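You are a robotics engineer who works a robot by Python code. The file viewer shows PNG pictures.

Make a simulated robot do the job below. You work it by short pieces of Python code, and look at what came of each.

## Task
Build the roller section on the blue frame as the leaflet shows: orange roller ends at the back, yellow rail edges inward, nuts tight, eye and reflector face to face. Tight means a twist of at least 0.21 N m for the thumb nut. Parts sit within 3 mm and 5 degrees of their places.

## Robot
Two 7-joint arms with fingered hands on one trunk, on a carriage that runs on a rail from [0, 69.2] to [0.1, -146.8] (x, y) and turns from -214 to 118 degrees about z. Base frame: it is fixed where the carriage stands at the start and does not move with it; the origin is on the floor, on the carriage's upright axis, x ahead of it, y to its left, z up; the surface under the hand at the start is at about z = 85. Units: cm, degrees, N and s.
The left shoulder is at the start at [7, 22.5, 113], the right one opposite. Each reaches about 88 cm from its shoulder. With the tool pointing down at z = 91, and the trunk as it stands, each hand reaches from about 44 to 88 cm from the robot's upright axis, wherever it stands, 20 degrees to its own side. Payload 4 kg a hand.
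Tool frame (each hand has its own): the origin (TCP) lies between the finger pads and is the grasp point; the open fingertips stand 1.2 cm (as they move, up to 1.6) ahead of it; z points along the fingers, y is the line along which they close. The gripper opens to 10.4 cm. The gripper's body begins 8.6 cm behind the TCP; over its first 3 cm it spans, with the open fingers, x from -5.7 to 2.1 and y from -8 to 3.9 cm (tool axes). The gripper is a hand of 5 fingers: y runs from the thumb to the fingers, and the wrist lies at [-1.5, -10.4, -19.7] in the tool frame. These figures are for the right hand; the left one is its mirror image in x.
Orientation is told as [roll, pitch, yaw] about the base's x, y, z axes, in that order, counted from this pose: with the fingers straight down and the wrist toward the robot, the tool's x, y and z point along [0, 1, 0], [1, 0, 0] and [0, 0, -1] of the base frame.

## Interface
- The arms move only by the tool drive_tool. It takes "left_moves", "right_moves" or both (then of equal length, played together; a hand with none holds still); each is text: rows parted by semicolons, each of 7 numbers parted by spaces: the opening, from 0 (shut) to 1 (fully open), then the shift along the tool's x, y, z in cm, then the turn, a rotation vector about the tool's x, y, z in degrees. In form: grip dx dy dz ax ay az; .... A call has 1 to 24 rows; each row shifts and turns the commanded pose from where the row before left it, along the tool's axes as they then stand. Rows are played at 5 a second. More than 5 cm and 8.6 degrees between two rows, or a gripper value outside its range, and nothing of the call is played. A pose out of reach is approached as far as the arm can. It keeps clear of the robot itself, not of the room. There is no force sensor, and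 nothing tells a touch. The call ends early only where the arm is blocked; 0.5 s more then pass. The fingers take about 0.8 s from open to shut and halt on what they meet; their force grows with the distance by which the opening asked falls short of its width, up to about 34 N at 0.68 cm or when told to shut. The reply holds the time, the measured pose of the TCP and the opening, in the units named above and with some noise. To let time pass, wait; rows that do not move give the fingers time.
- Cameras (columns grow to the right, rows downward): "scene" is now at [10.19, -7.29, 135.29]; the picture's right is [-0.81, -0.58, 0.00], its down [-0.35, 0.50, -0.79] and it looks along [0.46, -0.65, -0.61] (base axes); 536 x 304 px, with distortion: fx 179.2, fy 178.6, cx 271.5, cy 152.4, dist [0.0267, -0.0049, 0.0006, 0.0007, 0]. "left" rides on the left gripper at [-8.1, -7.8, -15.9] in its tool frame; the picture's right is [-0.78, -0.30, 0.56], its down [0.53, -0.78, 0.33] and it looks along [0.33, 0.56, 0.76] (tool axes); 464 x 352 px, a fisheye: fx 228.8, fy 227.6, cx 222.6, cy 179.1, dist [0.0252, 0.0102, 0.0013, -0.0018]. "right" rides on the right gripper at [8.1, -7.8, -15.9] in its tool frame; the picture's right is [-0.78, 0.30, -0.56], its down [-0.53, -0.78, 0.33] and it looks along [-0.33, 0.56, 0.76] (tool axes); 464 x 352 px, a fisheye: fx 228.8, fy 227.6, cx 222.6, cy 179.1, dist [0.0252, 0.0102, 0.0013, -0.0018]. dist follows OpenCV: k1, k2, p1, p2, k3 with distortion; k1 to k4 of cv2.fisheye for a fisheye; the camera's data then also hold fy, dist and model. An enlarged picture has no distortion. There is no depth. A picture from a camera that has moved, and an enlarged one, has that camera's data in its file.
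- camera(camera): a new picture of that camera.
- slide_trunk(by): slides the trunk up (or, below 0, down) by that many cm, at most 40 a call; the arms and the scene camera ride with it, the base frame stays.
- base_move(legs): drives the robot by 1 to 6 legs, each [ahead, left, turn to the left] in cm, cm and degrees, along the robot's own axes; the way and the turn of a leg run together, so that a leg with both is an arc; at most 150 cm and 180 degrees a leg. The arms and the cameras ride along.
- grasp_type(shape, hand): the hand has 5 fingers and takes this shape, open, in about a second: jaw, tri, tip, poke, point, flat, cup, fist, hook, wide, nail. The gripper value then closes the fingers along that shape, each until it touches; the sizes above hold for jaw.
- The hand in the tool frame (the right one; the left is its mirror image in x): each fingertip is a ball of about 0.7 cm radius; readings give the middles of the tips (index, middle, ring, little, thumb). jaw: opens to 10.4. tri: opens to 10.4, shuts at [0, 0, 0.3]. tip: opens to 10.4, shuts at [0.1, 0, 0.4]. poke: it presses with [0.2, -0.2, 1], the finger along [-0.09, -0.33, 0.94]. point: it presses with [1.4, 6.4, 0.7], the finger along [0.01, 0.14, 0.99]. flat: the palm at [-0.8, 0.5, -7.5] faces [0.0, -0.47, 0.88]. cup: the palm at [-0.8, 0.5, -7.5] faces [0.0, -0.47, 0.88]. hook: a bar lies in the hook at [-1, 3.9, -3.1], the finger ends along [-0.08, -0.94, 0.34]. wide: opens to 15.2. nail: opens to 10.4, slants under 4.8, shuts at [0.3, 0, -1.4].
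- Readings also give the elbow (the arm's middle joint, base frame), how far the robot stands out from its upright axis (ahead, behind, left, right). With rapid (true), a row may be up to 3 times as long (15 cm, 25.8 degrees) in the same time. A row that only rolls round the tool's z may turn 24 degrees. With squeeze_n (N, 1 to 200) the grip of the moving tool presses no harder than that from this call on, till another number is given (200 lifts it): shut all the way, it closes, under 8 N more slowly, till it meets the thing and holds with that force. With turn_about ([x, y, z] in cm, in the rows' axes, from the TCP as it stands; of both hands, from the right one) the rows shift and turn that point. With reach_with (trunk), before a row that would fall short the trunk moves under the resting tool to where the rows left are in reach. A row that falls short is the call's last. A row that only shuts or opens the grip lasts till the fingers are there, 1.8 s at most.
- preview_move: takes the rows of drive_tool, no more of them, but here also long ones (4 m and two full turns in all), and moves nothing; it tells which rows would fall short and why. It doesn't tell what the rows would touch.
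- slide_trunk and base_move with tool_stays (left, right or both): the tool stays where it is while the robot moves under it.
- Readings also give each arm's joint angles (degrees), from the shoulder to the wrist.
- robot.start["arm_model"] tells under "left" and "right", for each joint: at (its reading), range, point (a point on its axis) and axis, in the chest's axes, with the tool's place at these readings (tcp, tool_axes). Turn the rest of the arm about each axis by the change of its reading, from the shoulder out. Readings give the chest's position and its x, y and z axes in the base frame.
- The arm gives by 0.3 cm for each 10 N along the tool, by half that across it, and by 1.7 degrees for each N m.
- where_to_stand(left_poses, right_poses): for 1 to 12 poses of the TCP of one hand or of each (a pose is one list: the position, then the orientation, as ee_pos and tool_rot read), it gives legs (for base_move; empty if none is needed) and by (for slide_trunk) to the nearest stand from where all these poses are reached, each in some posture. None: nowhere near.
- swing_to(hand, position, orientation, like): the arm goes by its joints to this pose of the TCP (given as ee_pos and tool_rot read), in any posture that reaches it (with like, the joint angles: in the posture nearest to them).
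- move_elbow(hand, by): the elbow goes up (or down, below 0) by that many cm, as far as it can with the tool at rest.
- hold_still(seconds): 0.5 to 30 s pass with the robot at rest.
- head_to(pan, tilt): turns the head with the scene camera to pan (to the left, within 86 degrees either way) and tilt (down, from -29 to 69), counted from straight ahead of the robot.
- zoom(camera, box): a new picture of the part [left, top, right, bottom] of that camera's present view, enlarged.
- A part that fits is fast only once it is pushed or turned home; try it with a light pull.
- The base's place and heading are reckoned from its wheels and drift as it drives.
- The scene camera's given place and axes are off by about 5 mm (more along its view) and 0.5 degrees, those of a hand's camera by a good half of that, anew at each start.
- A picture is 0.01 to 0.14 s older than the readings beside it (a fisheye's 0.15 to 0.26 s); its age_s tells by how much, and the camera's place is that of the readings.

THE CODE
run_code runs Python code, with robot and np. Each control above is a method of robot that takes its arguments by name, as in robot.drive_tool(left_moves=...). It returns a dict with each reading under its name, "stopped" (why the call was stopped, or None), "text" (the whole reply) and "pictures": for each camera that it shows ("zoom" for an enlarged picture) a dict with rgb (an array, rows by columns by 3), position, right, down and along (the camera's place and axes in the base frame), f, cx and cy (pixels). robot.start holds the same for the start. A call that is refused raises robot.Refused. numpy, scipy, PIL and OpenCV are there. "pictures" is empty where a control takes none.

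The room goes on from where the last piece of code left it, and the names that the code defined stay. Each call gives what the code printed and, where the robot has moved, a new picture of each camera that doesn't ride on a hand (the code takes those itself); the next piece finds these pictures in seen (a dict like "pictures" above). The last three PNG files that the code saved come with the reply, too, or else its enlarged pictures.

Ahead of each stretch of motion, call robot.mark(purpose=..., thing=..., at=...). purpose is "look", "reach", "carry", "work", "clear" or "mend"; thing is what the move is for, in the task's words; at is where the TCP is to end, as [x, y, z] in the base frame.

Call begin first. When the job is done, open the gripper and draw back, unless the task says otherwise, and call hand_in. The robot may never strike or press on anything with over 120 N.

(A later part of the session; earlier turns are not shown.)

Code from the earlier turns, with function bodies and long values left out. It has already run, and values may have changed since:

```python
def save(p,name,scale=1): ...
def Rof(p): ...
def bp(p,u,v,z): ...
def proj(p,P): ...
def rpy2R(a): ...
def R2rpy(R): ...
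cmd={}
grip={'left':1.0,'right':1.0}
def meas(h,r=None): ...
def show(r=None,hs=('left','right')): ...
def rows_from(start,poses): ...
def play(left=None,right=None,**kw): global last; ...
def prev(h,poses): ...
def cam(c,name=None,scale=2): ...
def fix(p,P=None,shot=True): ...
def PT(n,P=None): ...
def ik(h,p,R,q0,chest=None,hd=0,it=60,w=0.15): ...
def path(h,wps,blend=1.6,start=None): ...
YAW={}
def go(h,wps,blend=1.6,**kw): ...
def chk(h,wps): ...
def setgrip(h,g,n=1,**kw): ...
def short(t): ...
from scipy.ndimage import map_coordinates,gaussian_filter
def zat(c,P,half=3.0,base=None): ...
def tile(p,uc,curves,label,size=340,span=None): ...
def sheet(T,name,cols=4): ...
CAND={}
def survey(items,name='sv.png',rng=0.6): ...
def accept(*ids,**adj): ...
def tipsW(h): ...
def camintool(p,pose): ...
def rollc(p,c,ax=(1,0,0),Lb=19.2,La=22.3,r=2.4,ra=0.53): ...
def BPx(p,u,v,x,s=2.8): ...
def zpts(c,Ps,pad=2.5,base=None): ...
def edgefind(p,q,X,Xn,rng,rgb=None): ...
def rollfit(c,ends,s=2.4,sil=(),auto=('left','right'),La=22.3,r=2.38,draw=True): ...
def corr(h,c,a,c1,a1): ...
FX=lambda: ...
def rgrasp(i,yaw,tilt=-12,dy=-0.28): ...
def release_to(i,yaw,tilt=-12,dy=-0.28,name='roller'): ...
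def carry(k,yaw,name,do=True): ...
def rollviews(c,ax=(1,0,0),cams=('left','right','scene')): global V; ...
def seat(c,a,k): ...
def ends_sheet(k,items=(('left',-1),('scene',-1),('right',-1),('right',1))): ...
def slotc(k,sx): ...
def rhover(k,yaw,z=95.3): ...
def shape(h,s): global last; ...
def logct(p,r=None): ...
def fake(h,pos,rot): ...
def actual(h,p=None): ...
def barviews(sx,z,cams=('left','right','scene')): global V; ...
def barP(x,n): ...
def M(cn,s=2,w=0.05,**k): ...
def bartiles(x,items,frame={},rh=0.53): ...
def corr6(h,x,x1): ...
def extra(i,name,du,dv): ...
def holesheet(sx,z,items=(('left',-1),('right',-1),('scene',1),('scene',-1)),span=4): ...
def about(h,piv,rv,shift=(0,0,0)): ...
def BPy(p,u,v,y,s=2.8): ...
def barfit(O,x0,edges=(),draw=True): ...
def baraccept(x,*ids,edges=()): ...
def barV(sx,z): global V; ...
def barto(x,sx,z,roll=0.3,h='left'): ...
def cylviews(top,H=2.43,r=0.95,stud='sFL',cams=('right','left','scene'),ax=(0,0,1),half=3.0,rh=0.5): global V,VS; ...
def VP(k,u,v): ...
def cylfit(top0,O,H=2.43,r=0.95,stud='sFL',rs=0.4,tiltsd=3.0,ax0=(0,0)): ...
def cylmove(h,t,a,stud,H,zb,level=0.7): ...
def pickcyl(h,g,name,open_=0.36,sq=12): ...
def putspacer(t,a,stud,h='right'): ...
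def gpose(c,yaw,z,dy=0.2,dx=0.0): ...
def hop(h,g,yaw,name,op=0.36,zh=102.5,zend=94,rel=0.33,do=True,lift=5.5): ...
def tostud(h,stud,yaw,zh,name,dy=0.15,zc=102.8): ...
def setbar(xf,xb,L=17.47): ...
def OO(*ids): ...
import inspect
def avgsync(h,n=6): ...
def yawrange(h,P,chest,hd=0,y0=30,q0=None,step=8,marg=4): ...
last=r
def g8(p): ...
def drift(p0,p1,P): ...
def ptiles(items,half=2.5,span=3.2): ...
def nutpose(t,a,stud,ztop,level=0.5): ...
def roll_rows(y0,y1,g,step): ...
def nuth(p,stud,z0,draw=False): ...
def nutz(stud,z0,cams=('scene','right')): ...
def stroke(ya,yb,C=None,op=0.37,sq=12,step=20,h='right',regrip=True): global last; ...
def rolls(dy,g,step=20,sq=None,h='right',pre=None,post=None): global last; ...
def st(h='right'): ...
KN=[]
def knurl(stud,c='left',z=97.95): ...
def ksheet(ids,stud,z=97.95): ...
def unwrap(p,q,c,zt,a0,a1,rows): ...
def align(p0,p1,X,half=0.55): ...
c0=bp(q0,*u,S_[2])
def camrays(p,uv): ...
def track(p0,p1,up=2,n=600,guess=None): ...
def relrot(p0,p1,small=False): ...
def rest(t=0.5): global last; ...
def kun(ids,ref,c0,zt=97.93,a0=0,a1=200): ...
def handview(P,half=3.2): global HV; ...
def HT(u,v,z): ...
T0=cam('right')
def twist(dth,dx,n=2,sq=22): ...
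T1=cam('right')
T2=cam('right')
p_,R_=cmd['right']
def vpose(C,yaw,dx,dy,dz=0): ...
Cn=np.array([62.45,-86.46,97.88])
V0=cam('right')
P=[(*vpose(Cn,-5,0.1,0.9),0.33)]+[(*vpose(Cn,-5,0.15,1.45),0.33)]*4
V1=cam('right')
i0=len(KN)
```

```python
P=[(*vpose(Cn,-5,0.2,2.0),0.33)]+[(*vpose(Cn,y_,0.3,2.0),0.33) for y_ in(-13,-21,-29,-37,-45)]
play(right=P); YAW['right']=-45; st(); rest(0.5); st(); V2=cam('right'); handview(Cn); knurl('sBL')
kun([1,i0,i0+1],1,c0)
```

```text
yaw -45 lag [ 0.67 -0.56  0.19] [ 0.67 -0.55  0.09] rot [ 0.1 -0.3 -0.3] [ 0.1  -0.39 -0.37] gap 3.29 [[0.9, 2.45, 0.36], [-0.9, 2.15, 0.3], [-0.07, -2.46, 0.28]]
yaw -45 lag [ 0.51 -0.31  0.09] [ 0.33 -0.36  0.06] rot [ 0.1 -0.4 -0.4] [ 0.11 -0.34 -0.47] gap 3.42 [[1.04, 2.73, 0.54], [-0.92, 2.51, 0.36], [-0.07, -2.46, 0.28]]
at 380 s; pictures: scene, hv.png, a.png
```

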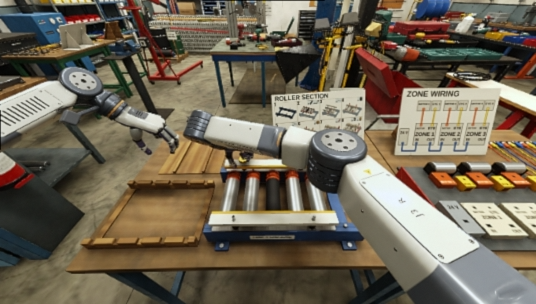

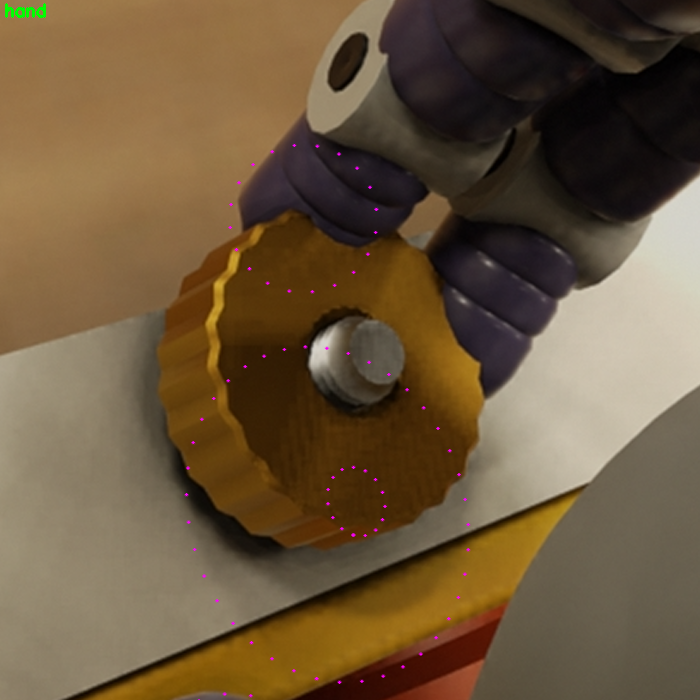

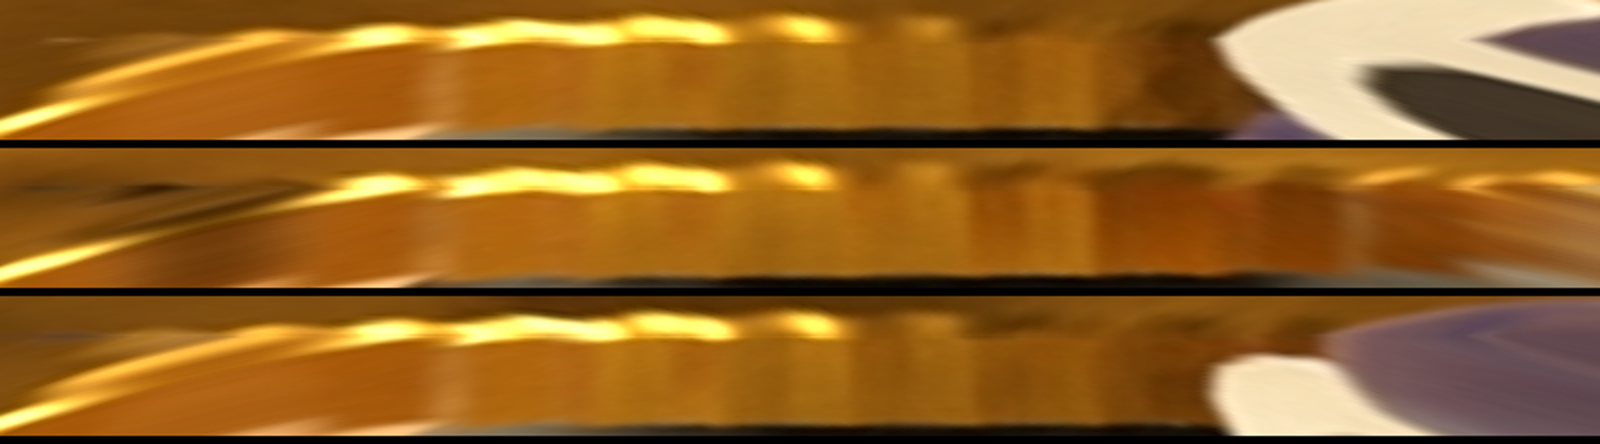

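```python
robot.mark(purpose='clear',thing='first thumb nut',at=[62.4,-86.5,103])
play(right=[(*vpose(Cn,-45,0.1,0.9),0.35),(*vpose(Cn,-45,0.0,0.0),0.42)])
gN=gpose(PT('n1'),110,86.2,0.15)
W=[((62.4,-86.5,101.5),(0,0,-42),0.42,1.8),((60,-100,104),(0,0,0),0.42),((60,-128,102),(0,0,95),0.42),((gN[0],gN[1],97),(0,0,110),0.42,3),((gN[0],gN[1],89.5),None,0.42,2.4)]
t_=short(chk('right',W+[(gN,None,0.42)])); print(t_)
def gor(h,W,blend=1.6,**kw):
    P=path(h,W,blend); r=play(**{h:P+[P[-1]]},**kw); y=R2rpy(cmd[h][1])[2]
    ye=[w[1] for w in W if w[1] is not None]; ye=ye[-1][2] if ye else YAW[h]; YAW[h]=y+360*np.round((ye-y)/360); return r
if 'every row' in t_:
    robot.mark(purpose='reach',thing='second thumb nut',at=list(gN))
    gor('right',W); show(hs=['right']); survey({'right':['n1']}); p=cam('right','r0.png',2)
```

```text
right hand would fall short: row 14, 15 (row 14: the arm is stretched; short by 1.8 cm and 0.0 degrees; the last pose is in reach with the trunk moved by -5.0 cm; with reach_with the robot looks for a place from which the rows are in reach)
at 381 s; pictures: scene
```

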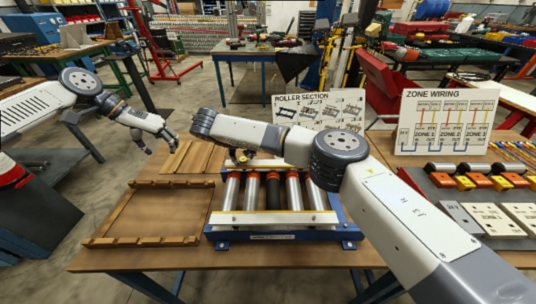

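```python
print(last['chest position'])
for yw_ in (95,88,80):
    gN=gpose(PT('n1'),yw_,86.2,0.15)
    W=[((62.4,-86.5,101.5),(0,0,-42),0.42,1.8),((60,-100,104),(0,0,0),0.42),((60,-128,102),(0,0,yw_-10),0.42),((gN[0],gN[1],97),(0,0,yw_),0.42,3),((gN[0],gN[1],89.5),None,0.42,2.4)]
    t_=short(chk('right',W+[(gN-[0,0,0.8],None,0.42)])); print(yw_,t_)
    if 'every row' in t_: break
if 'every row' in t_:
    robot.mark(purpose='reach',thing='second thumb nut',at=list(gN))
    gor('right',W); show(hs=['right']); survey({'right':['n1']}); p=cam('right','r0.png',2)
```

```text
[-0.03, -95.92, 120.76]
95 every row is in reach
right [62.45, -134.04, 89.74] [-0.1, 0.2, 94.7] gap 4.17 J [74.0, 39.0, -76.0, 33.0, 116.0, -91.0, -104.0] elb [34.0, -138.0, 114.0]
t 386.7 base [-0.12, -96.33, -0.7] chest [-0.01, -95.97, 121.1]
0 right n1 off [-0.034 -0.045] score 4.4
at 387 s; pictures: scene, sv.png, r0.png
```

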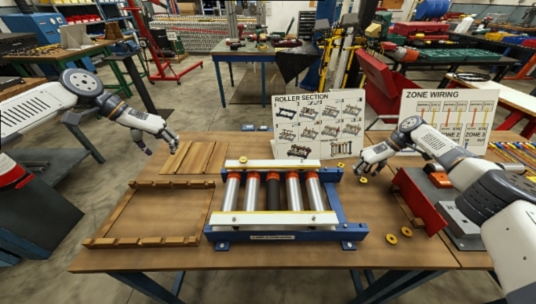

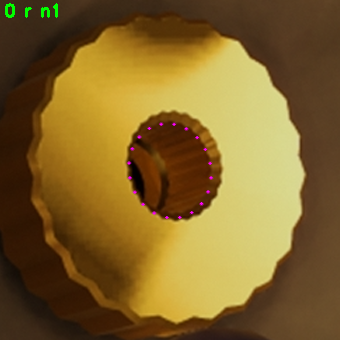

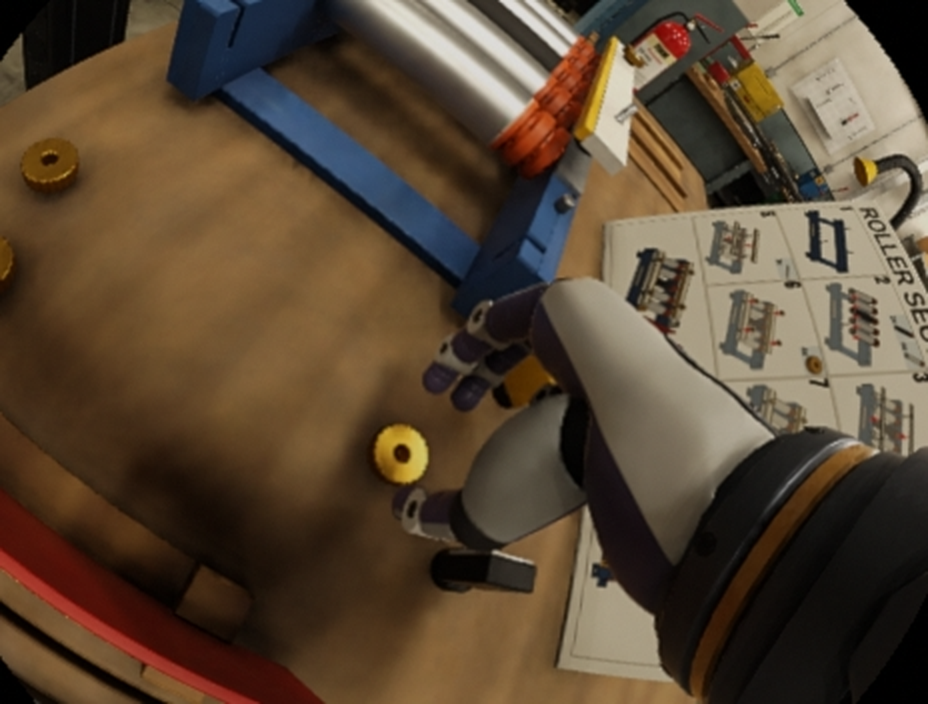

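```python
RF1=zat('right',np.array([68.2,-137.8,88]),4); save(RF1,'z1.png',2)
def nutintool(i=0,d=(5,-4)):
    n,p,uc,span=CAND[i]; u=uc+np.array(d)*span/340; a=actual('right',p); X=bp(fix(p),u[0],u[1],86.28); return a[1].T@(X-a[0]),X,a
nt,X,a=nutintool(); print(nt,X,a[0],cmd['right'][0])
R_=cmd['right'][1]; gN=cmd['right'][0]+R_@np.array([nt[0]-0.02,nt[1]+0.15,0]); gN[2]=86.15; print(gN)
go('right',[(gN,None,0.42,1.5)]); show(hs=['right'])
setgrip('right',0,squeeze_n=12); print(last['right_finger_gap'],last['right_fingertips'])
handview(np.r_[gN[:2],86.28])
```

```text
[-0.102 -0.032  3.376] [  62.578 -134.142   86.28 ] [  62.468 -134.108   89.656] [  62.569 -134.011   89.5  ]
[  62.68  -133.883   86.15 ]
right [62.56, -134.06, 86.27] [-0.1, 0.2, 94.7] gap 4.17 J [72.0, 35.0, -75.0, 27.0, 115.0, -90.0, -108.0] elb [34.0, -137.0, 112.0]
t 387.8 base [-0.12, -96.33, -0.7] chest [0.01, -95.97, 121.1]
2.2 [[0.98, 1.86, 0.36], [-0.82, 1.88, 0.4], [-2.48, -0.73, -5.99], [-3.53, -0.61, -6.62], [0.04, -1.91, 0.3]]
at 389 s; pictures: scene, z1.png, hv.png
```

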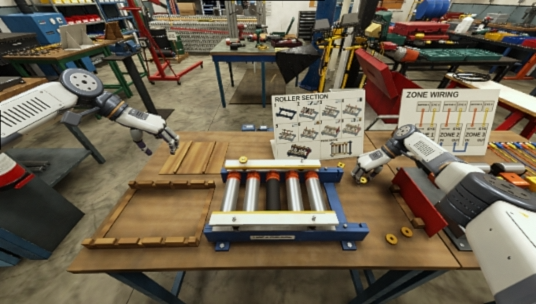

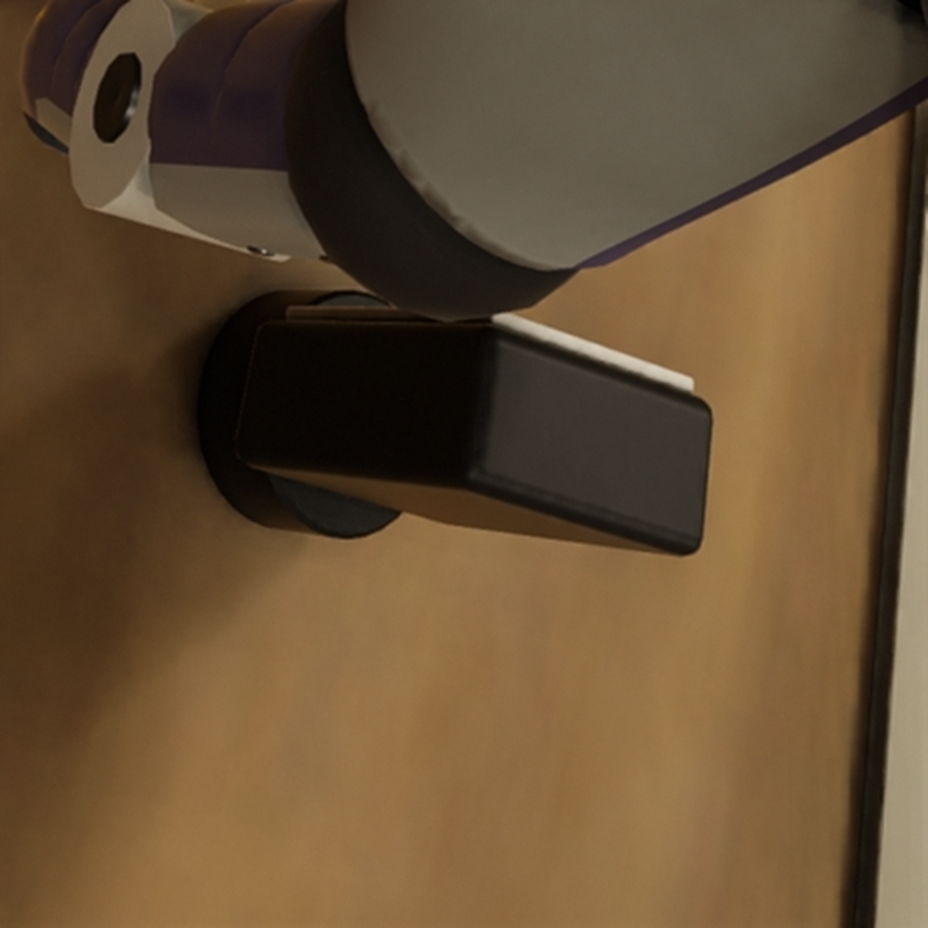

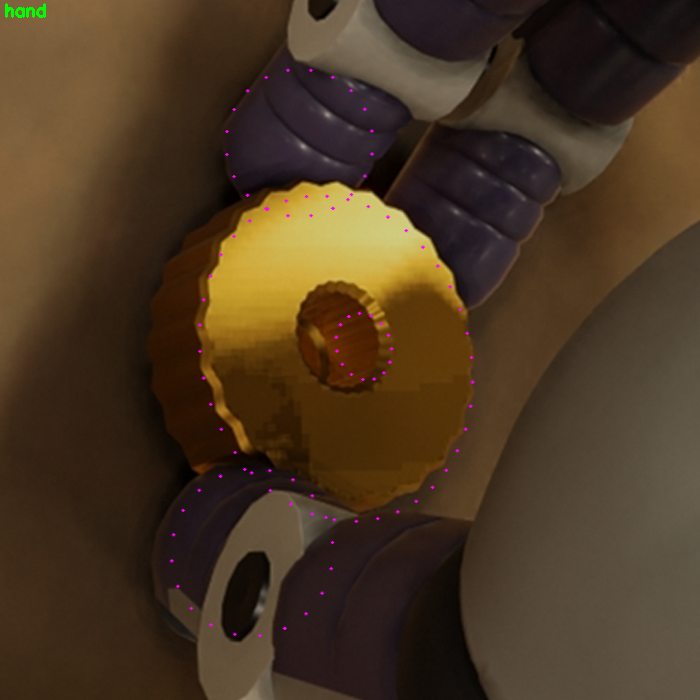

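```python
g=cmd['right'][0].copy()
for YA in (125,118,110):
    s_=vpose(np.r_[PT('sBR')[:2],100.1],YA,0.07,-0.05)[0]
    W=[(g+[0,0,2.5],None,0,1.3),((g[0]-0.5,g[1]+0.5,98),(0,0,100),0,3.5),((62,-122,102.5),(0,0,YA-10),0),((s_[0],s_[1]-0.5,102.3),(0,0,YA),0,3),(s_,None,0,1.2)]
    t_=short(chk('right',W+[(s_-[0,0,2.3],None,0),(s_-[0,0,2.3],(0,0,-45),0)])); print(YA,t_)
    if 'every row' in t_: break
if 'every row' in t_:
    robot.mark(purpose='carry',thing='second thumb nut',at=list(s_))
    gor('right',W); show(hs=['right']); print(last['right_fingertips'], last.get("right joints allow a turn about the tool's z of"))
    top=np.r_[PT('sBR')[:2],100.15]
    cylviews(top,H=0.9,r=1.5,stud='sBR',half=2.8)
```

```text
125 every row is in reach
right [62.41, -108.08, 100.26] [0.0, 0.0, 124.8] gap 2.29 J [85.0, 18.0, -78.0, 44.0, 116.0, -99.0, -96.0] elb [40.0, -128.0, 118.0]
t 393.1 base [-0.12, -96.33, -0.7] chest [0.03, -96.23, 120.82]
[[0.98, 1.86, 0.36], [-0.82, 1.88, 0.4], [-2.47, -0.43, -6.59], [-3.76, -0.57, -7.12], [0.04, -1.91, 0.3]] [270.0, -20.0]
at 393 s; pictures: scene, sv.png
```

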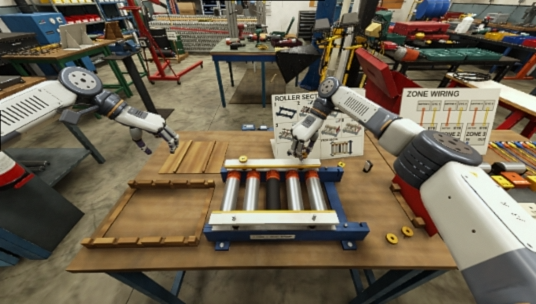

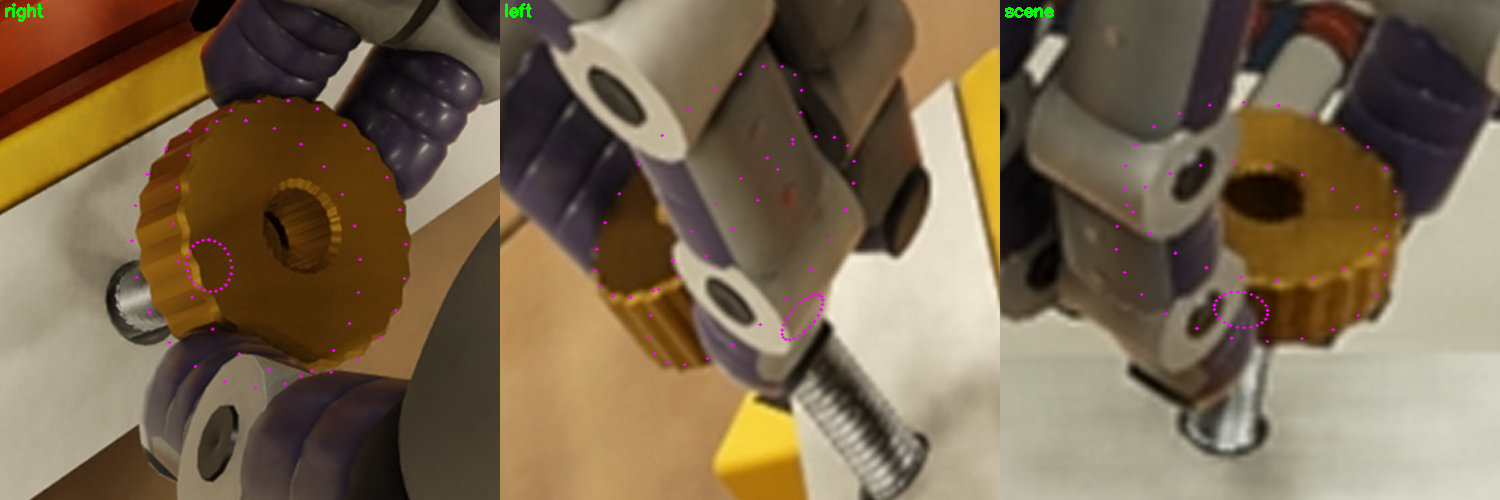

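```python
O=[('c','right',303,226,0),('rim','right',411,240,0.03),('rim','right',275,95,0.03),('rim','right',182,215,0.05),('rim','right',325,370,0.05),('rim','right',136,222,0.9),('ax','right',143,301),
   ('c','scene',1263,195,0),('rim','scene',1403,205,0.03),('rim','scene',1260,107,0.0),('rim','scene',1280,286,0.05),('rim','scene',1290,346,0.9),('ss','scene',1272,350),('ax','scene',1223,428),
   ('ax','left',897,463),('ss','left',795,402),('ss','left',832,335),('rim','left',595,255,0.03),('rim','left',625,301,0.05)]
t,a=cylfit(top,O,H=0.9,r=1.5,stud='sBR')
ap,aR=actual('right'); print('in tool',aR.T@(t-ap), aR.T@a)
Cn=np.r_[PT('sBR')[:2],98.3]
for ye in (-60,-80,-100,-130):
    P=[(*vpose(Cn,y_,0.08,-0.15),0) for y_ in np.linspace(125,ye,12)]
    print(ye,short(prev('right',P)))
```

```text
top [  62.301 -108.043  100.25 ] tilt [1.369 0.307] +- [0.024 0.026 0.085 1.209 1.286] bottom - stud [-0.194  0.     1.002] max res 2.5
in tool [ 0.164  0.154 -0.035] [-0.022 -0.012 -1.   ]
-60 every row is in reach
-80 every row is in reach
-100 every row is in reach
-130 every row is in reach
at 393 s; pictures: scene, fit.png
```

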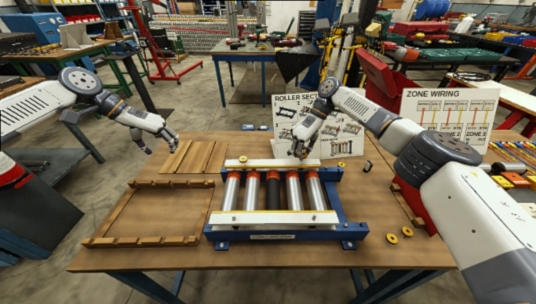

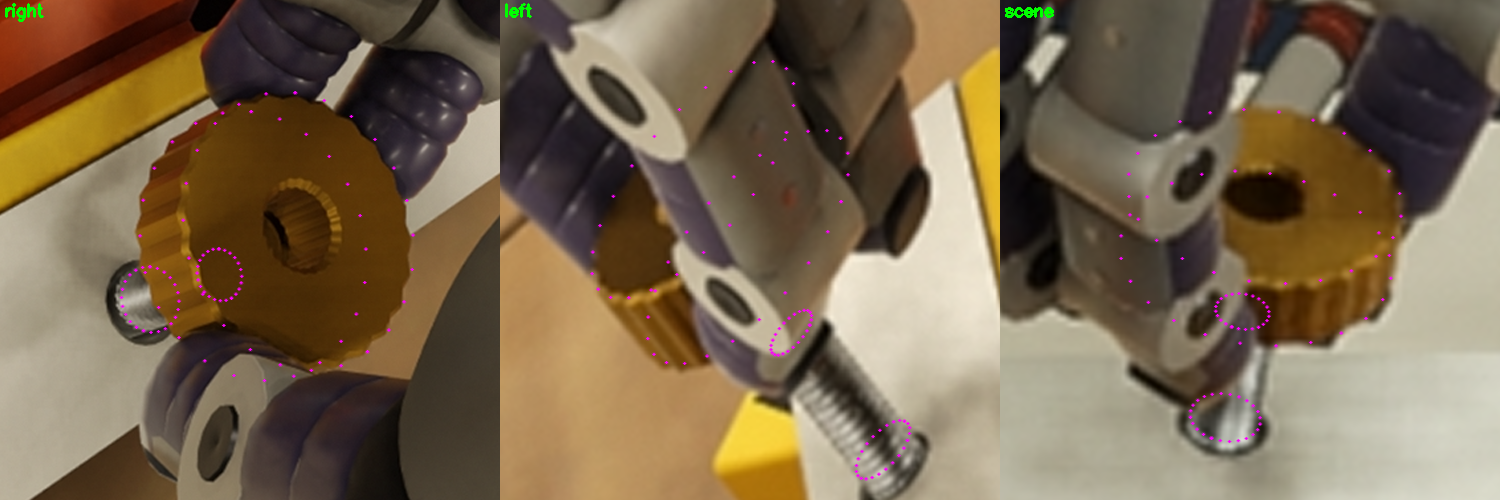

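```python
src=inspect.getsource(cylfit).replace("elif kind=='ax':","elif kind=='base': R.append(np.cross(S-[0,0,1.8]-o,w)/0.035)\n            elif kind=='ax':").replace('1.65','1.8')
exec(src)
O=[(('base',)+o[1:] if o[0]=='ax' else o) for o in O]
t,a=cylfit(top,O,H=0.9,r=1.5,stud='sBR')
print('in tool',aR.T@(t-ap), aR.T@a)
q=np.array(last['right_joint angles'],float)
for y_ in range(125,-131,-15):
    q,e,el=ik('right',Cn,rpy2R([0,0,y_]),q,chest=np.array(last['chest position']),it=25); print(y_,q.round(),round(float(e),2),el.round())
```

```text
top [  62.301 -108.054  100.289] tilt [ 1.381 -1.334] +- [0.036 0.026 0.038 0.799 1.551] bottom - stud [-0.193  0.015  1.04 ] max res 1.7
in tool [ 0.17   0.145 -0.074] [-0.006 -0.036 -0.999]
125 [ 84.  18. -79.  43. 116. -97. -97.] 0.0 [  40. -127.  118.]
110 [ 82.  24. -77.  55. 115. -87. -81.] 0.0 [  39. -131.  117.]
95 [ 80.  30. -75.  65. 111. -77. -64.] 0.0 [  37. -134.  116.]
80 [ 79.  35. -75.  74. 105. -68. -46.] 0.0 [  36. -136.  116.]
65 [ 79.  38. -77.  82.  96. -61. -26.] 0.0 [  35. -138.  116.]
50 [ 80.  40. -80.  89.  84. -57.  -3.] 0.0 [  34. -139.  116.]
35 [ 81.  41. -82.  94.  71. -58.  21.] 0.0 [  34. -139.  117.]
20 [ 81.  40. -82.  97.  59. -64.  42.] 0.0 [  34. -139.  117.]
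5 [ 81.  37. -83.  99.  52. -73.  61.] 0.0 [  35. -138.  117.]
-10 [ 83.  33. -85.  98.  48. -82.  76.] 0.0 [  36. -136.  117.]
-25 [ 85.  29. -89.  95.  49. -90.  91.] 0.0 [  38. -133.  118.]
-40 [ 90.  24. -94.  91.  54. -96. 106.] 0.0 [  39. -131.  121.]
-55 [  95.   19. -101.   84.   63.  -99.  119.] 0.0 [  40. -128.  123.]
-70 [  98.   14. -108.   76.   74. -101.  131.] 0.0 [  40. -125.  125.]
-85 [ 101.    8. -114.   68.   85. -103.  140.] 0.0 [  41. -122.  126.]
-100 [ 101.    4. -118.   58.   95. -105.  148.] 0.0 [  41. -119.  126.]
-115 [  99.   -0. -121.   47.  104. -109.  155.] 0.0 [  41. -117.  125.]
-130 [  97.   -4. -122.   35.  110. -113.  162.] 0.0 [  41. -115.  124.]
at 393 s; pictures: fit.png
```

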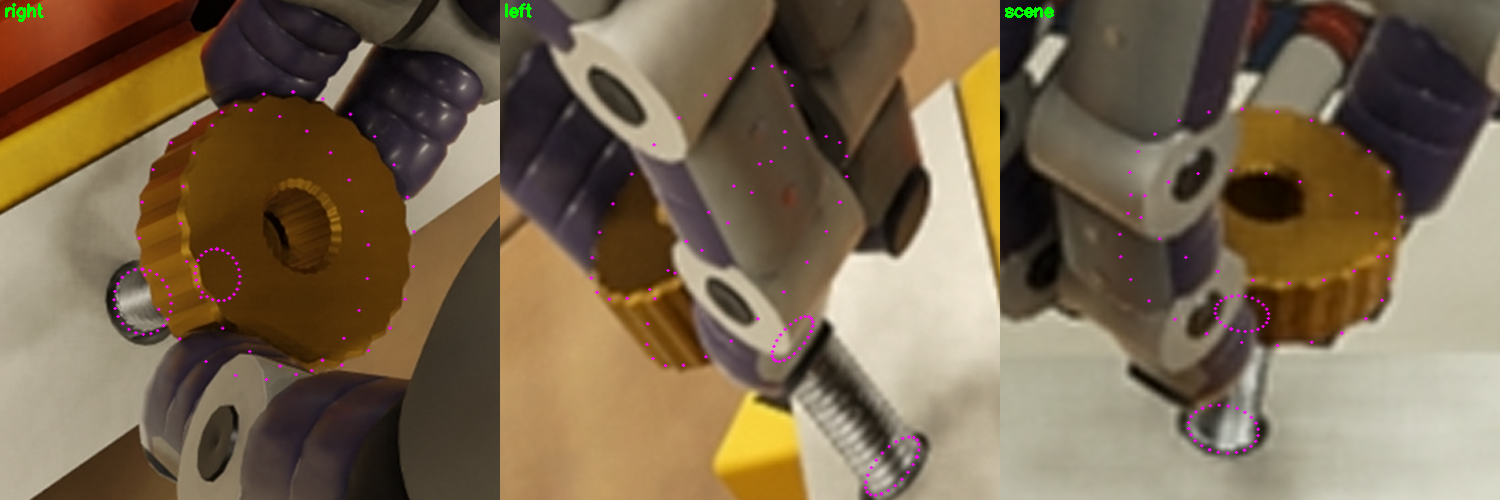

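```python
p1,r1=nutpose(t,a,'sBR',99.85); p2,r2=nutpose(t,a,'sBR',99.2); p3,r3=nutpose(t,a,'sBR',98.4)
go('right',[(p1,r1,None,0.3),(p2,r2,None,0.35)],blend=1); lag=meas('right')[0]-p2; print(lag)
if lag[2]<0.3:
    gor('right',[(p3,r3,None,0.5)],blend=1); st()
handview(np.r_[PT('sBR')[:2],98.46]); nutz('sBR',98.46,('scene','left'))
```

```text
[-0.132 -0.281  0.127]
yaw 124.9984947505096 lag [-0.23 -0.01  0.17] [-0.15  0.08  0.19] rot [-0.1  0.8 -0.4] [-0.17  0.74 -0.39] gap 2.33 [[0.98, 1.86, 0.36], [-0.89, 1.82, 0.27], [0.05, -1.85, 0.3]]
nut top {'scene': np.float64(98.384), 'left': np.float64(98.407)}
at 396 s; pictures: scene, hv.png, sv.png
```

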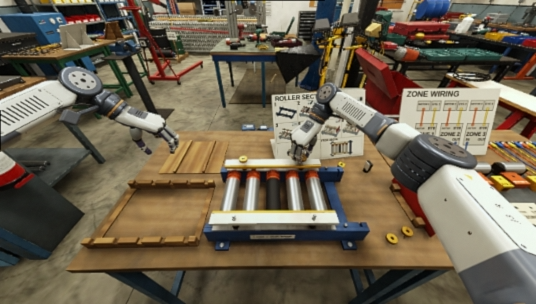

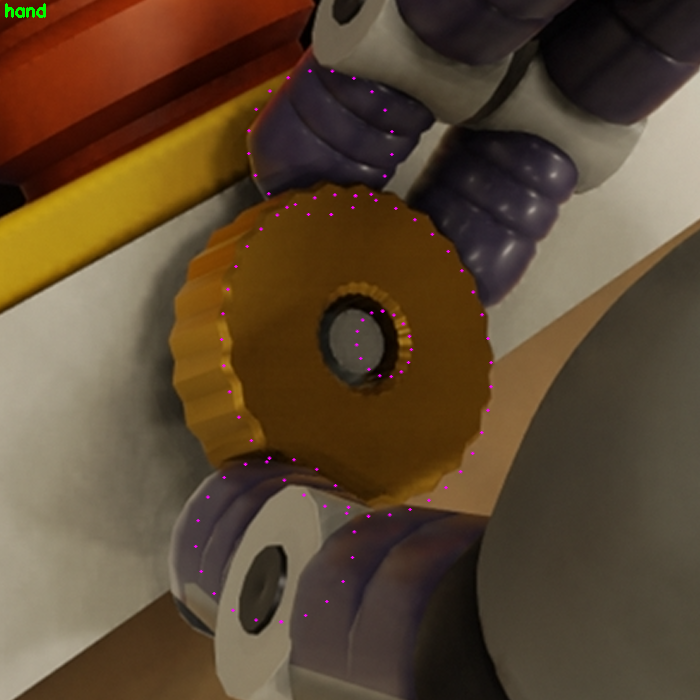

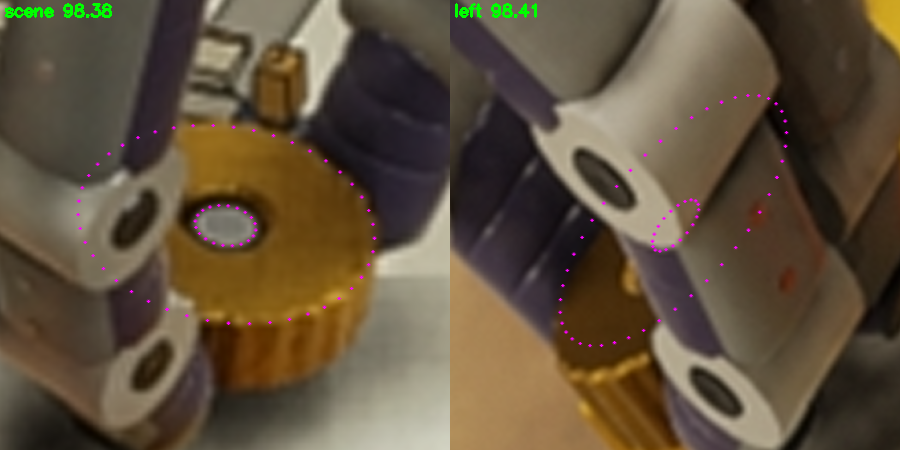

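```python
robot.mark(purpose='work',thing='second thumb nut',at=[62.5,-108.05,98.2])
Cn=np.array([62.52,-108.05,98.3]); OFFN=np.array([0.12,0.1,0])
print(cmd['right'][0]+cmd['right'][1]@OFFN)
play(right=[(*vpose(Cn,119,0.12,0.1),0.0)]); YAW['right']=119
stroke(119,-100,regrip=False,step=16); tot=225
nutz('sBR',98.38,('scene','left'))
p=cam('scene','s0.png',2)
```

```text
[  62.536 -107.966   98.211]
dt 3.7 lag [-0.18 -0.09  0.14] rot [0.3, -0.1, -100.3] gap 2.19 [[0.91, 1.77, 0.43], [-0.89, 1.72, 0.27], [0.0, -1.97, 0.31]] [40.0, -250.0] [  96.    6. -107.   58.   84. -112.  148.]
nut top {'scene': np.float64(98.378), 'left': np.float64(98.239)}
at 400 s; pictures: scene, sv.png, s0.png
```

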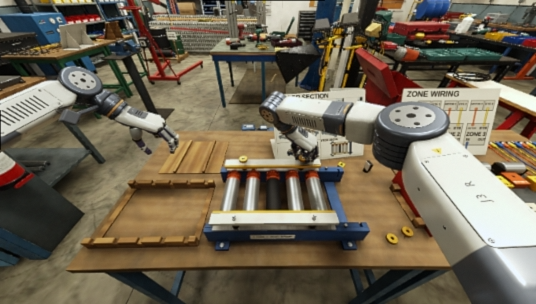

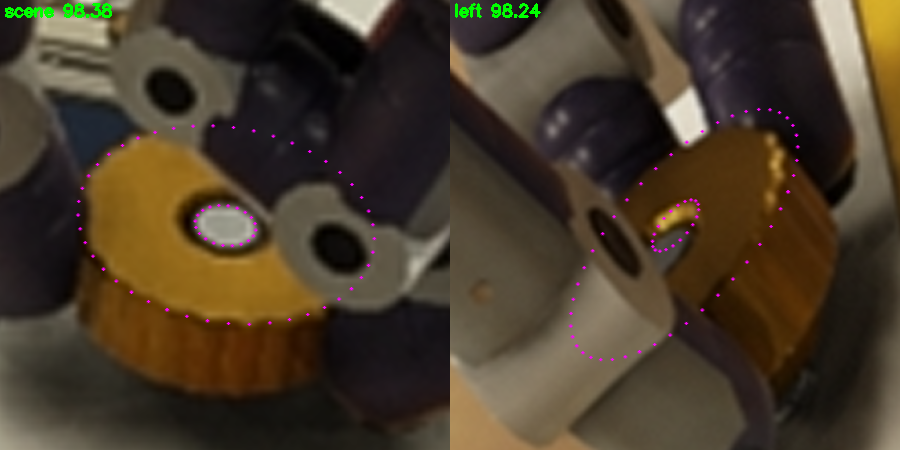

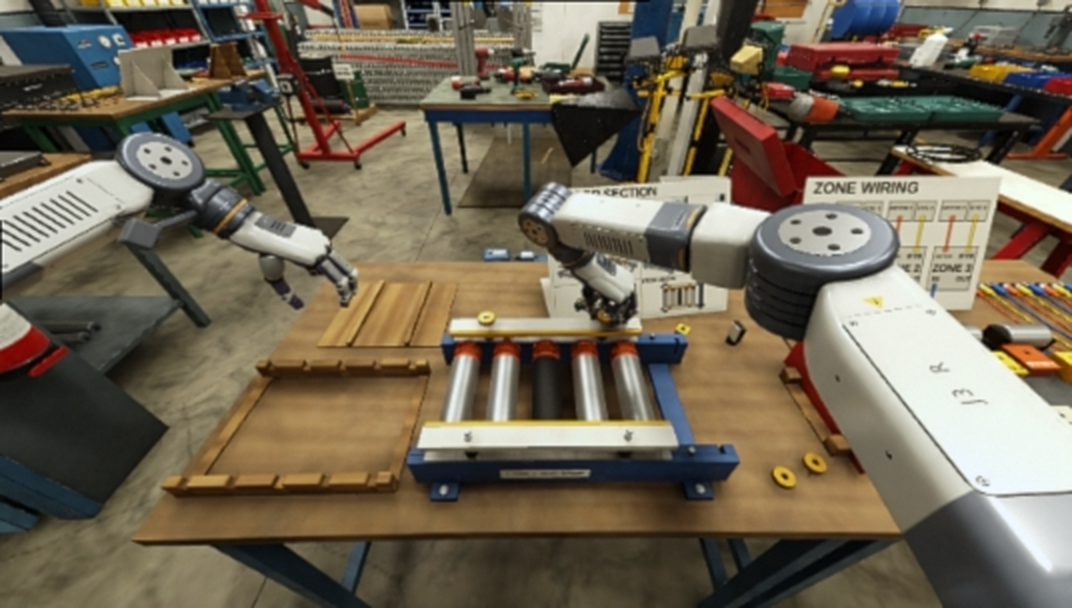

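```python
OFFN=np.array([0.1,0.0,0]); zc=98.33
for i in range(4):
    if not stroke(130,-100,C=(62.5,-108.07,zc-0.07),step=21): break
    zc-=0.07; tot+=230
    nutz('sBR',zc,('scene',))
    if abs(last['right_fingertips'][4][0])>0.5: break
print(tot); handview(np.r_[PT('sBR')[:2],zc])
```

```text
dt 7.4 lag [-0.02 -0.05  0.09] rot [0.3, -0.2, -100.5] gap 2.09 [[0.9, 1.58, 0.39], [-0.89, 1.72, 0.27], [0.01, -2.12, 0.32]] [40.0, -250.0] [  95.    6. -106.   58.   84. -112.  148.]
nut top {'scene': np.float64(98.272)}
dt 7.6 lag [0.02 0.06 0.1 ] rot [0.3, -0.1, -100.5] gap 2.24 [[0.86, 1.71, 0.42], [-0.89, 1.72, 0.27], [0.01, -2.12, 0.32]] [40.0, -250.0] [  96.    6. -108.   58.   85. -111.  148.]
nut top {'scene': np.float64(98.209)}
dt 7.7 lag [ 0.03 -0.05  0.1 ] rot [0.2, -0.3, -100.5] gap 2.17 [[0.87, 1.66, 0.43], [-0.8, 1.81, 0.3], [0.01, -2.12, 0.32]] [40.0, -250.0] [  95.    6. -106.   58.   84. -112.  148.]
nut top {'scene': np.float64(98.097)}
dt 7.7 lag [-0.09  0.01  0.07] rot [0.0, 0.2, -100.4] gap 2.16 [[0.86, 1.67, 0.32], [-0.8, 1.81, 0.3], [0.01, -2.12, 0.32]] [40.0, -250.0] [  95.    6. -106.   58.   84. -112.  148.]
nut top {'scene': np.float64(98.073)}
1145
at 430 s; pictures: scene, sv.png, hv.png
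```

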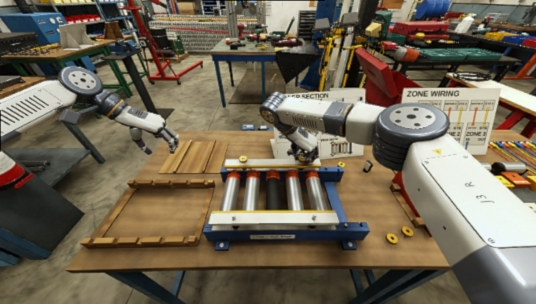

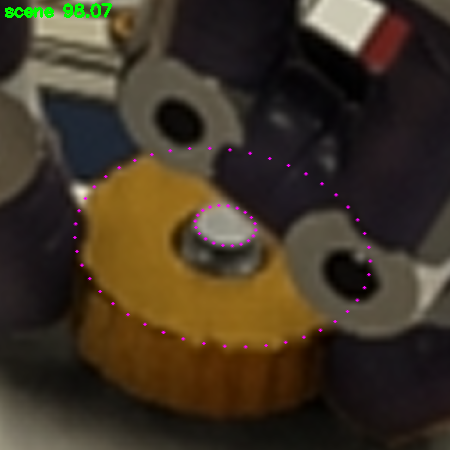

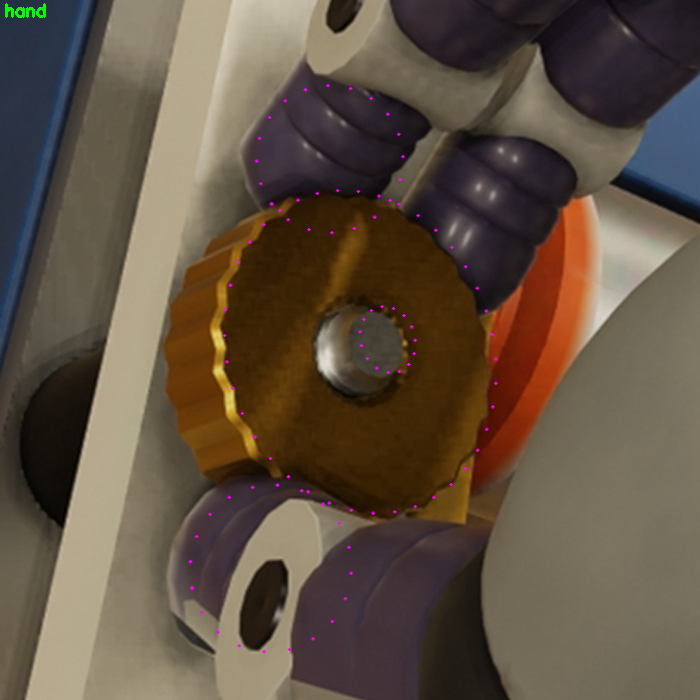

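```python
VO=np.array([0.25,1.9,0])
def vstart(C,ya,h='right'):
    """open, swing back to ya, and press the two fingers on the rim"""
    global last
    p,R=cmd[h]; y=YAW[h]; c=p+R@OFFN; rows=['0.37 0 0 0 0 0 0']+(roll_rows(y,ya,0.37,23.5) if ya>y else []); R=rpy2R([0,0,ya])
    P=[(np.array(C)-R@(v-OFFN),R,0.33) for v in (np.array([0.1,0.9,0]),VO)]
    rows+=rows_from((c,R),P)
    last=robot.drive_tool(right_moves='; '.join(rows),squeeze_n=200,turn_about=[float(v) for v in OFFN])
    cmd[h]=(np.array(C)-R@VO,R); YAW[h]=ya; grip[h]=0.33
    if last['stopped']: print('STOPPED',last['stopped'],last['text'])
def vwipe(yb,step=14,h='right'):
    global last
    p,R=cmd[h]; c=p+R@VO
    last=robot.drive_tool(right_moves='; '.join(roll_rows(YAW[h],yb,0.33,step)+['0.33 0 0 0 0 0 0']),turn_about=[float(v) for v in VO])
    R=rpy2R([0,0,yb]); cmd[h]=(c-R@VO,R); YAW[h]=yb
    if last['stopped']: print('STOPPED',last['stopped'],last['text'])
    print('yaw',yb,'lag in tool',(R.T@(meas(h)[0]-cmd[h][0])).round(2),last[h+'_tool_rot'],np.array(last[h+'_fingertips'])[[0,1,4]].tolist())
def phase(stud,c='right',z=97.99,p=None):
    """knurl phase (deg, mod 15) from the rim's outline"""
    p=p or zat(c,np.r_[PT(stud)[:2],z],2.3); q=fix(p); S=np.r_[PT(stud)[:2],z]
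    G=np.linalg.norm(np.stack([np.hypot(*np.gradient(gaussian_filter(np.log(p['rgb'][...,k]+12.),1.0))) for k in range(3)],-1),axis=-1)
    A=np.arange(0,360,1.25); Ar=np.radians(A); X0=proj(q,S)[0]; J=np.array([proj(q,S+e)[0]-X0 for e in np.eye(3)[:2]*0.5])/0.5
    def score(dx,dy,ph,r0=1.455,amp=0.045):
        r=r0+amp*(np.abs(((A-ph)/15%1)-0.5)*4-1); uv=base+((r-1.47)[:,None]*rad)+np.array([dx,dy])@J
        return np.sqrt(map_coordinates(G,[uv[:,1],uv[:,0]],order=1,mode='nearest')).mean()
    E=np.c_[np.cos(Ar),np.sin(Ar),0*Ar]; base=proj(q,S+1.47*E); rad=(proj(q,S+1.57*E)-base)/0.1
    g=np.arange(-0.35,0.351,0.025); b=max((score(dx,dy,0,1.46,0),dx,dy) for dx in g for dy in g)
    g=np.arange(-0.06,0.061,0.015); b=max((score(b[1]+dx,b[2]+dy,ph),b[1]+dx,b[2]+dy,ph) for dx in g for dy in g for ph in np.arange(0,15,1.0))
    sc=np.array([score(b[1],b[2],ph) for ph in np.arange(0,15,0.25)]); w=np.sum((sc-sc.mean())*np.exp(2j*np.pi*np.arange(0,15,0.25)/15)); ph=np.angle(w)/2/np.pi*15%15
    C=S+[b[1],b[2],0]; px=np.linalg.norm(proj(q,S+Rof(q)[:,0])-X0)
    pk=np.array([C+1.5*np.array([np.cos(t),np.sin(t),0]) for t in np.radians(np.arange(ph,360,15))])
    return ph,tile(p,proj(q,C)[0],[np.repeat(proj(q,pk),2,0)],'%s %.1f'%(c,ph),size=450,span=4.2*px)
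Cn=np.array([62.5,-108.07,97.93])
stroke(130,-40,C=Cn+[0,0,0.05],step=21); tot+=170
Cn[2]=97.88
vstart(Cn,20); vwipe(-62); a1,t1=phase('sBR'); vwipe(-100); a2,t2=phase('sBR'); print(a1,a2)
nutz('sBR',98.0,('scene',)); sheet([t1,t2],'a.png')
```

```text
dt 7.0 lag [-0.17  0.04 -0.04] rot [-0.1, -0.4, -40.6] gap 1.89 [[0.84, 1.66, 0.45], [-0.9, 1.35, 0.28], [0.14, -1.53, 0.27]] [100.0, -190.0] [ 90.  24. -97.  90.  54. -95. 108.]
Traceback (most recent call last):
  File "code206", line 36, in <module>
    vstart(Cn,20); vwipe(-62); a1,t1=phase('sBR'); vwipe(-100); a2,t2=phase('sBR'); print(a1,a2)
                   ~~~~~^^^^^
  File "code206", line 14, in vwipe
    last=robot.drive_tool(right_moves='; '.join(roll_rows(YAW[h],yb,0.33,step)+['0.33 0 0 0 0 0 0']),turn_about=[float(v) for v in VO])
Refused: row 1 steps farther than a row can; nothing moved
at 440 s; pictures: scene
```

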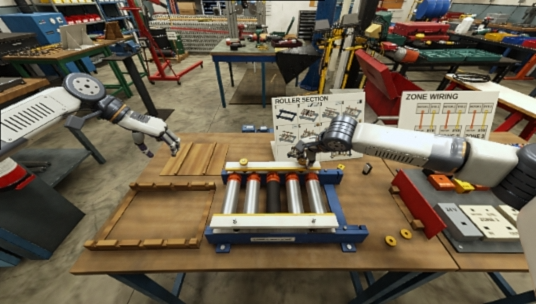

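```python
st(); a0_,t0_=phase('sBR')
vwipe(-20,8.2); a1,t1=phase('sBR'); print(a0_,a1)
nutz('sBR',98.0,('scene',)); sheet([t0_,t1],'a.png'); handview(Cn)
```

```text
yaw 20 lag [0.4  0.13 0.24] [0.49 0.14 0.24] rot [-0.1 -0.6  0. ] [-0.27 -0.58  0.03] gap 3.52 [[1.02, 3.33, 0.47], [-0.95, 2.87, 0.55], [-0.05, -1.94, 0.33]]
yaw -20 lag in tool [-0.39  0.84 -0.17] [0.2, -0.9, -20.5] [[0.8, 2.8, 0.35], [-0.89, 2.13, 0.36], [-0.05, -2.53, 0.34]]
13.714702620053162 5.7296050776461955
nut top {'scene': np.float64(97.702)}
at 442 s; pictures: scene, sv.png, a.png, hv.png
```

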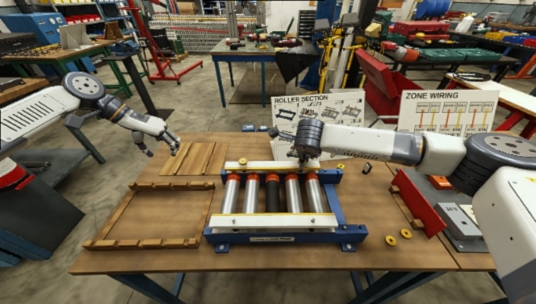

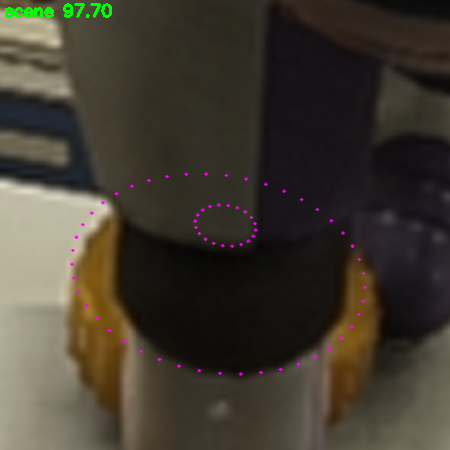

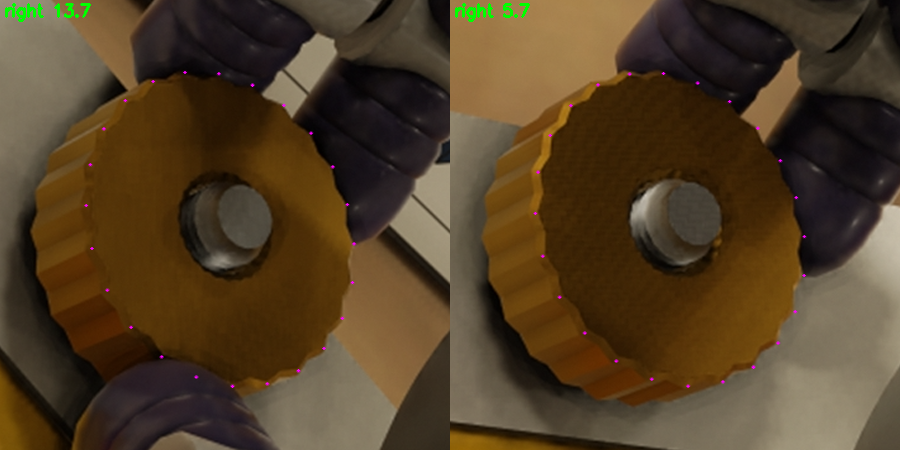

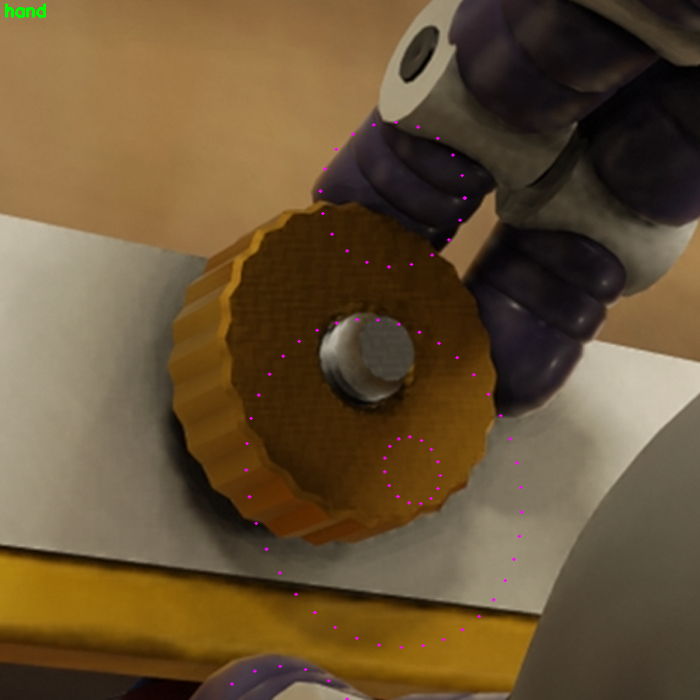

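```python
vwipe(-57,7.5); a2,t2=phase('sBR'); print(a1,a2)
nutz('sBR',98.0,('scene',)); sheet([t1,t2],'a.png')
```

```text
yaw -57 lag in tool [-0.08  0.47 -0.08] [0.3, -0.1, -57.4] [[0.96, 2.76, 0.53], [-0.85, 2.71, 0.54], [-0.05, -2.53, 0.34]]
5.7296050776461955 3.3832066759735815
nut top {'scene': np.float64(97.925)}
at 444 s; pictures: scene, sv.png, a.png
```

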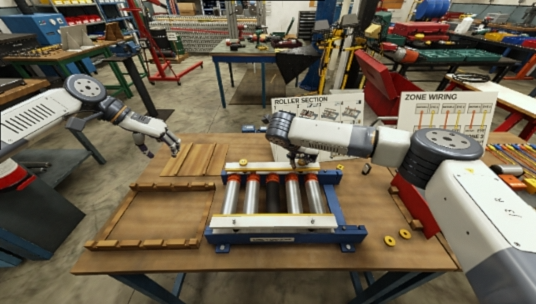

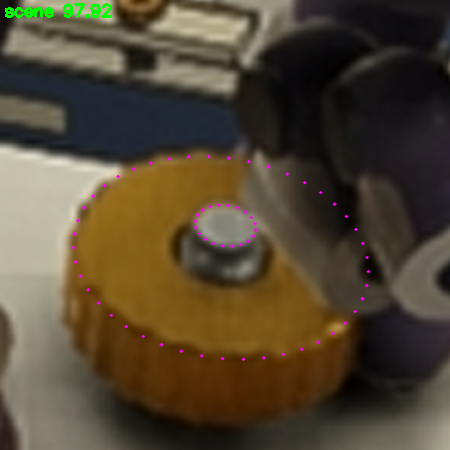

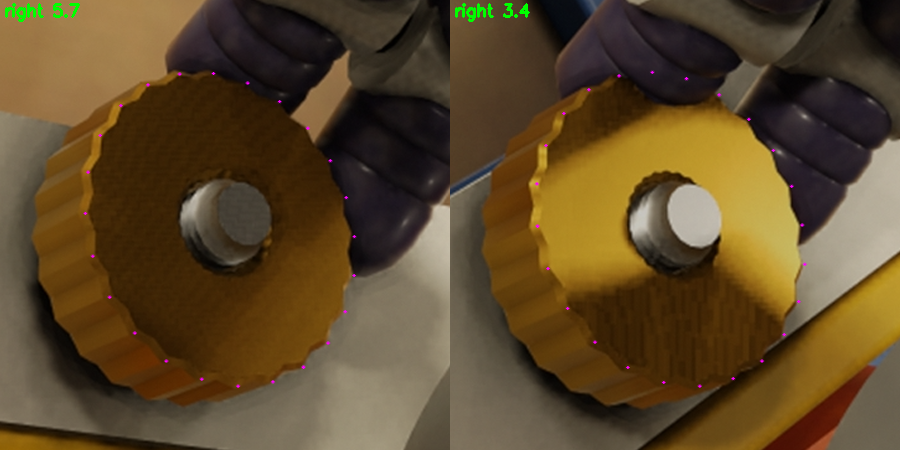

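```python
rest(0.5); a2b,t2b=phase('sBR'); l1,tl1=phase('sBR','scene')
vwipe(-94,7.5); rest(0.5); a3,t3=phase('sBR'); l2,tl2=phase('sBR','scene'); print(a2,a2b,a3,'scene',l1,l2)
nutz('sBR',98.0,('scene',)); sheet([t2b,t3,tl1,tl2],'a.png')
```

```text
yaw -94 lag in tool [-0.05  0.48  0.04] [-0.1, -0.4, -94.2] [[0.96, 2.8, 0.38], [-0.73, 2.66, 0.35], [-0.05, -2.53, 0.34]]
3.3832066759735815 14.940723409442885 11.489312351776993 scene 14.804449848435635 8.280749556957346
nut top {'scene': np.float64(97.713)}
at 447 s; pictures: scene, sv.png, a.png
```

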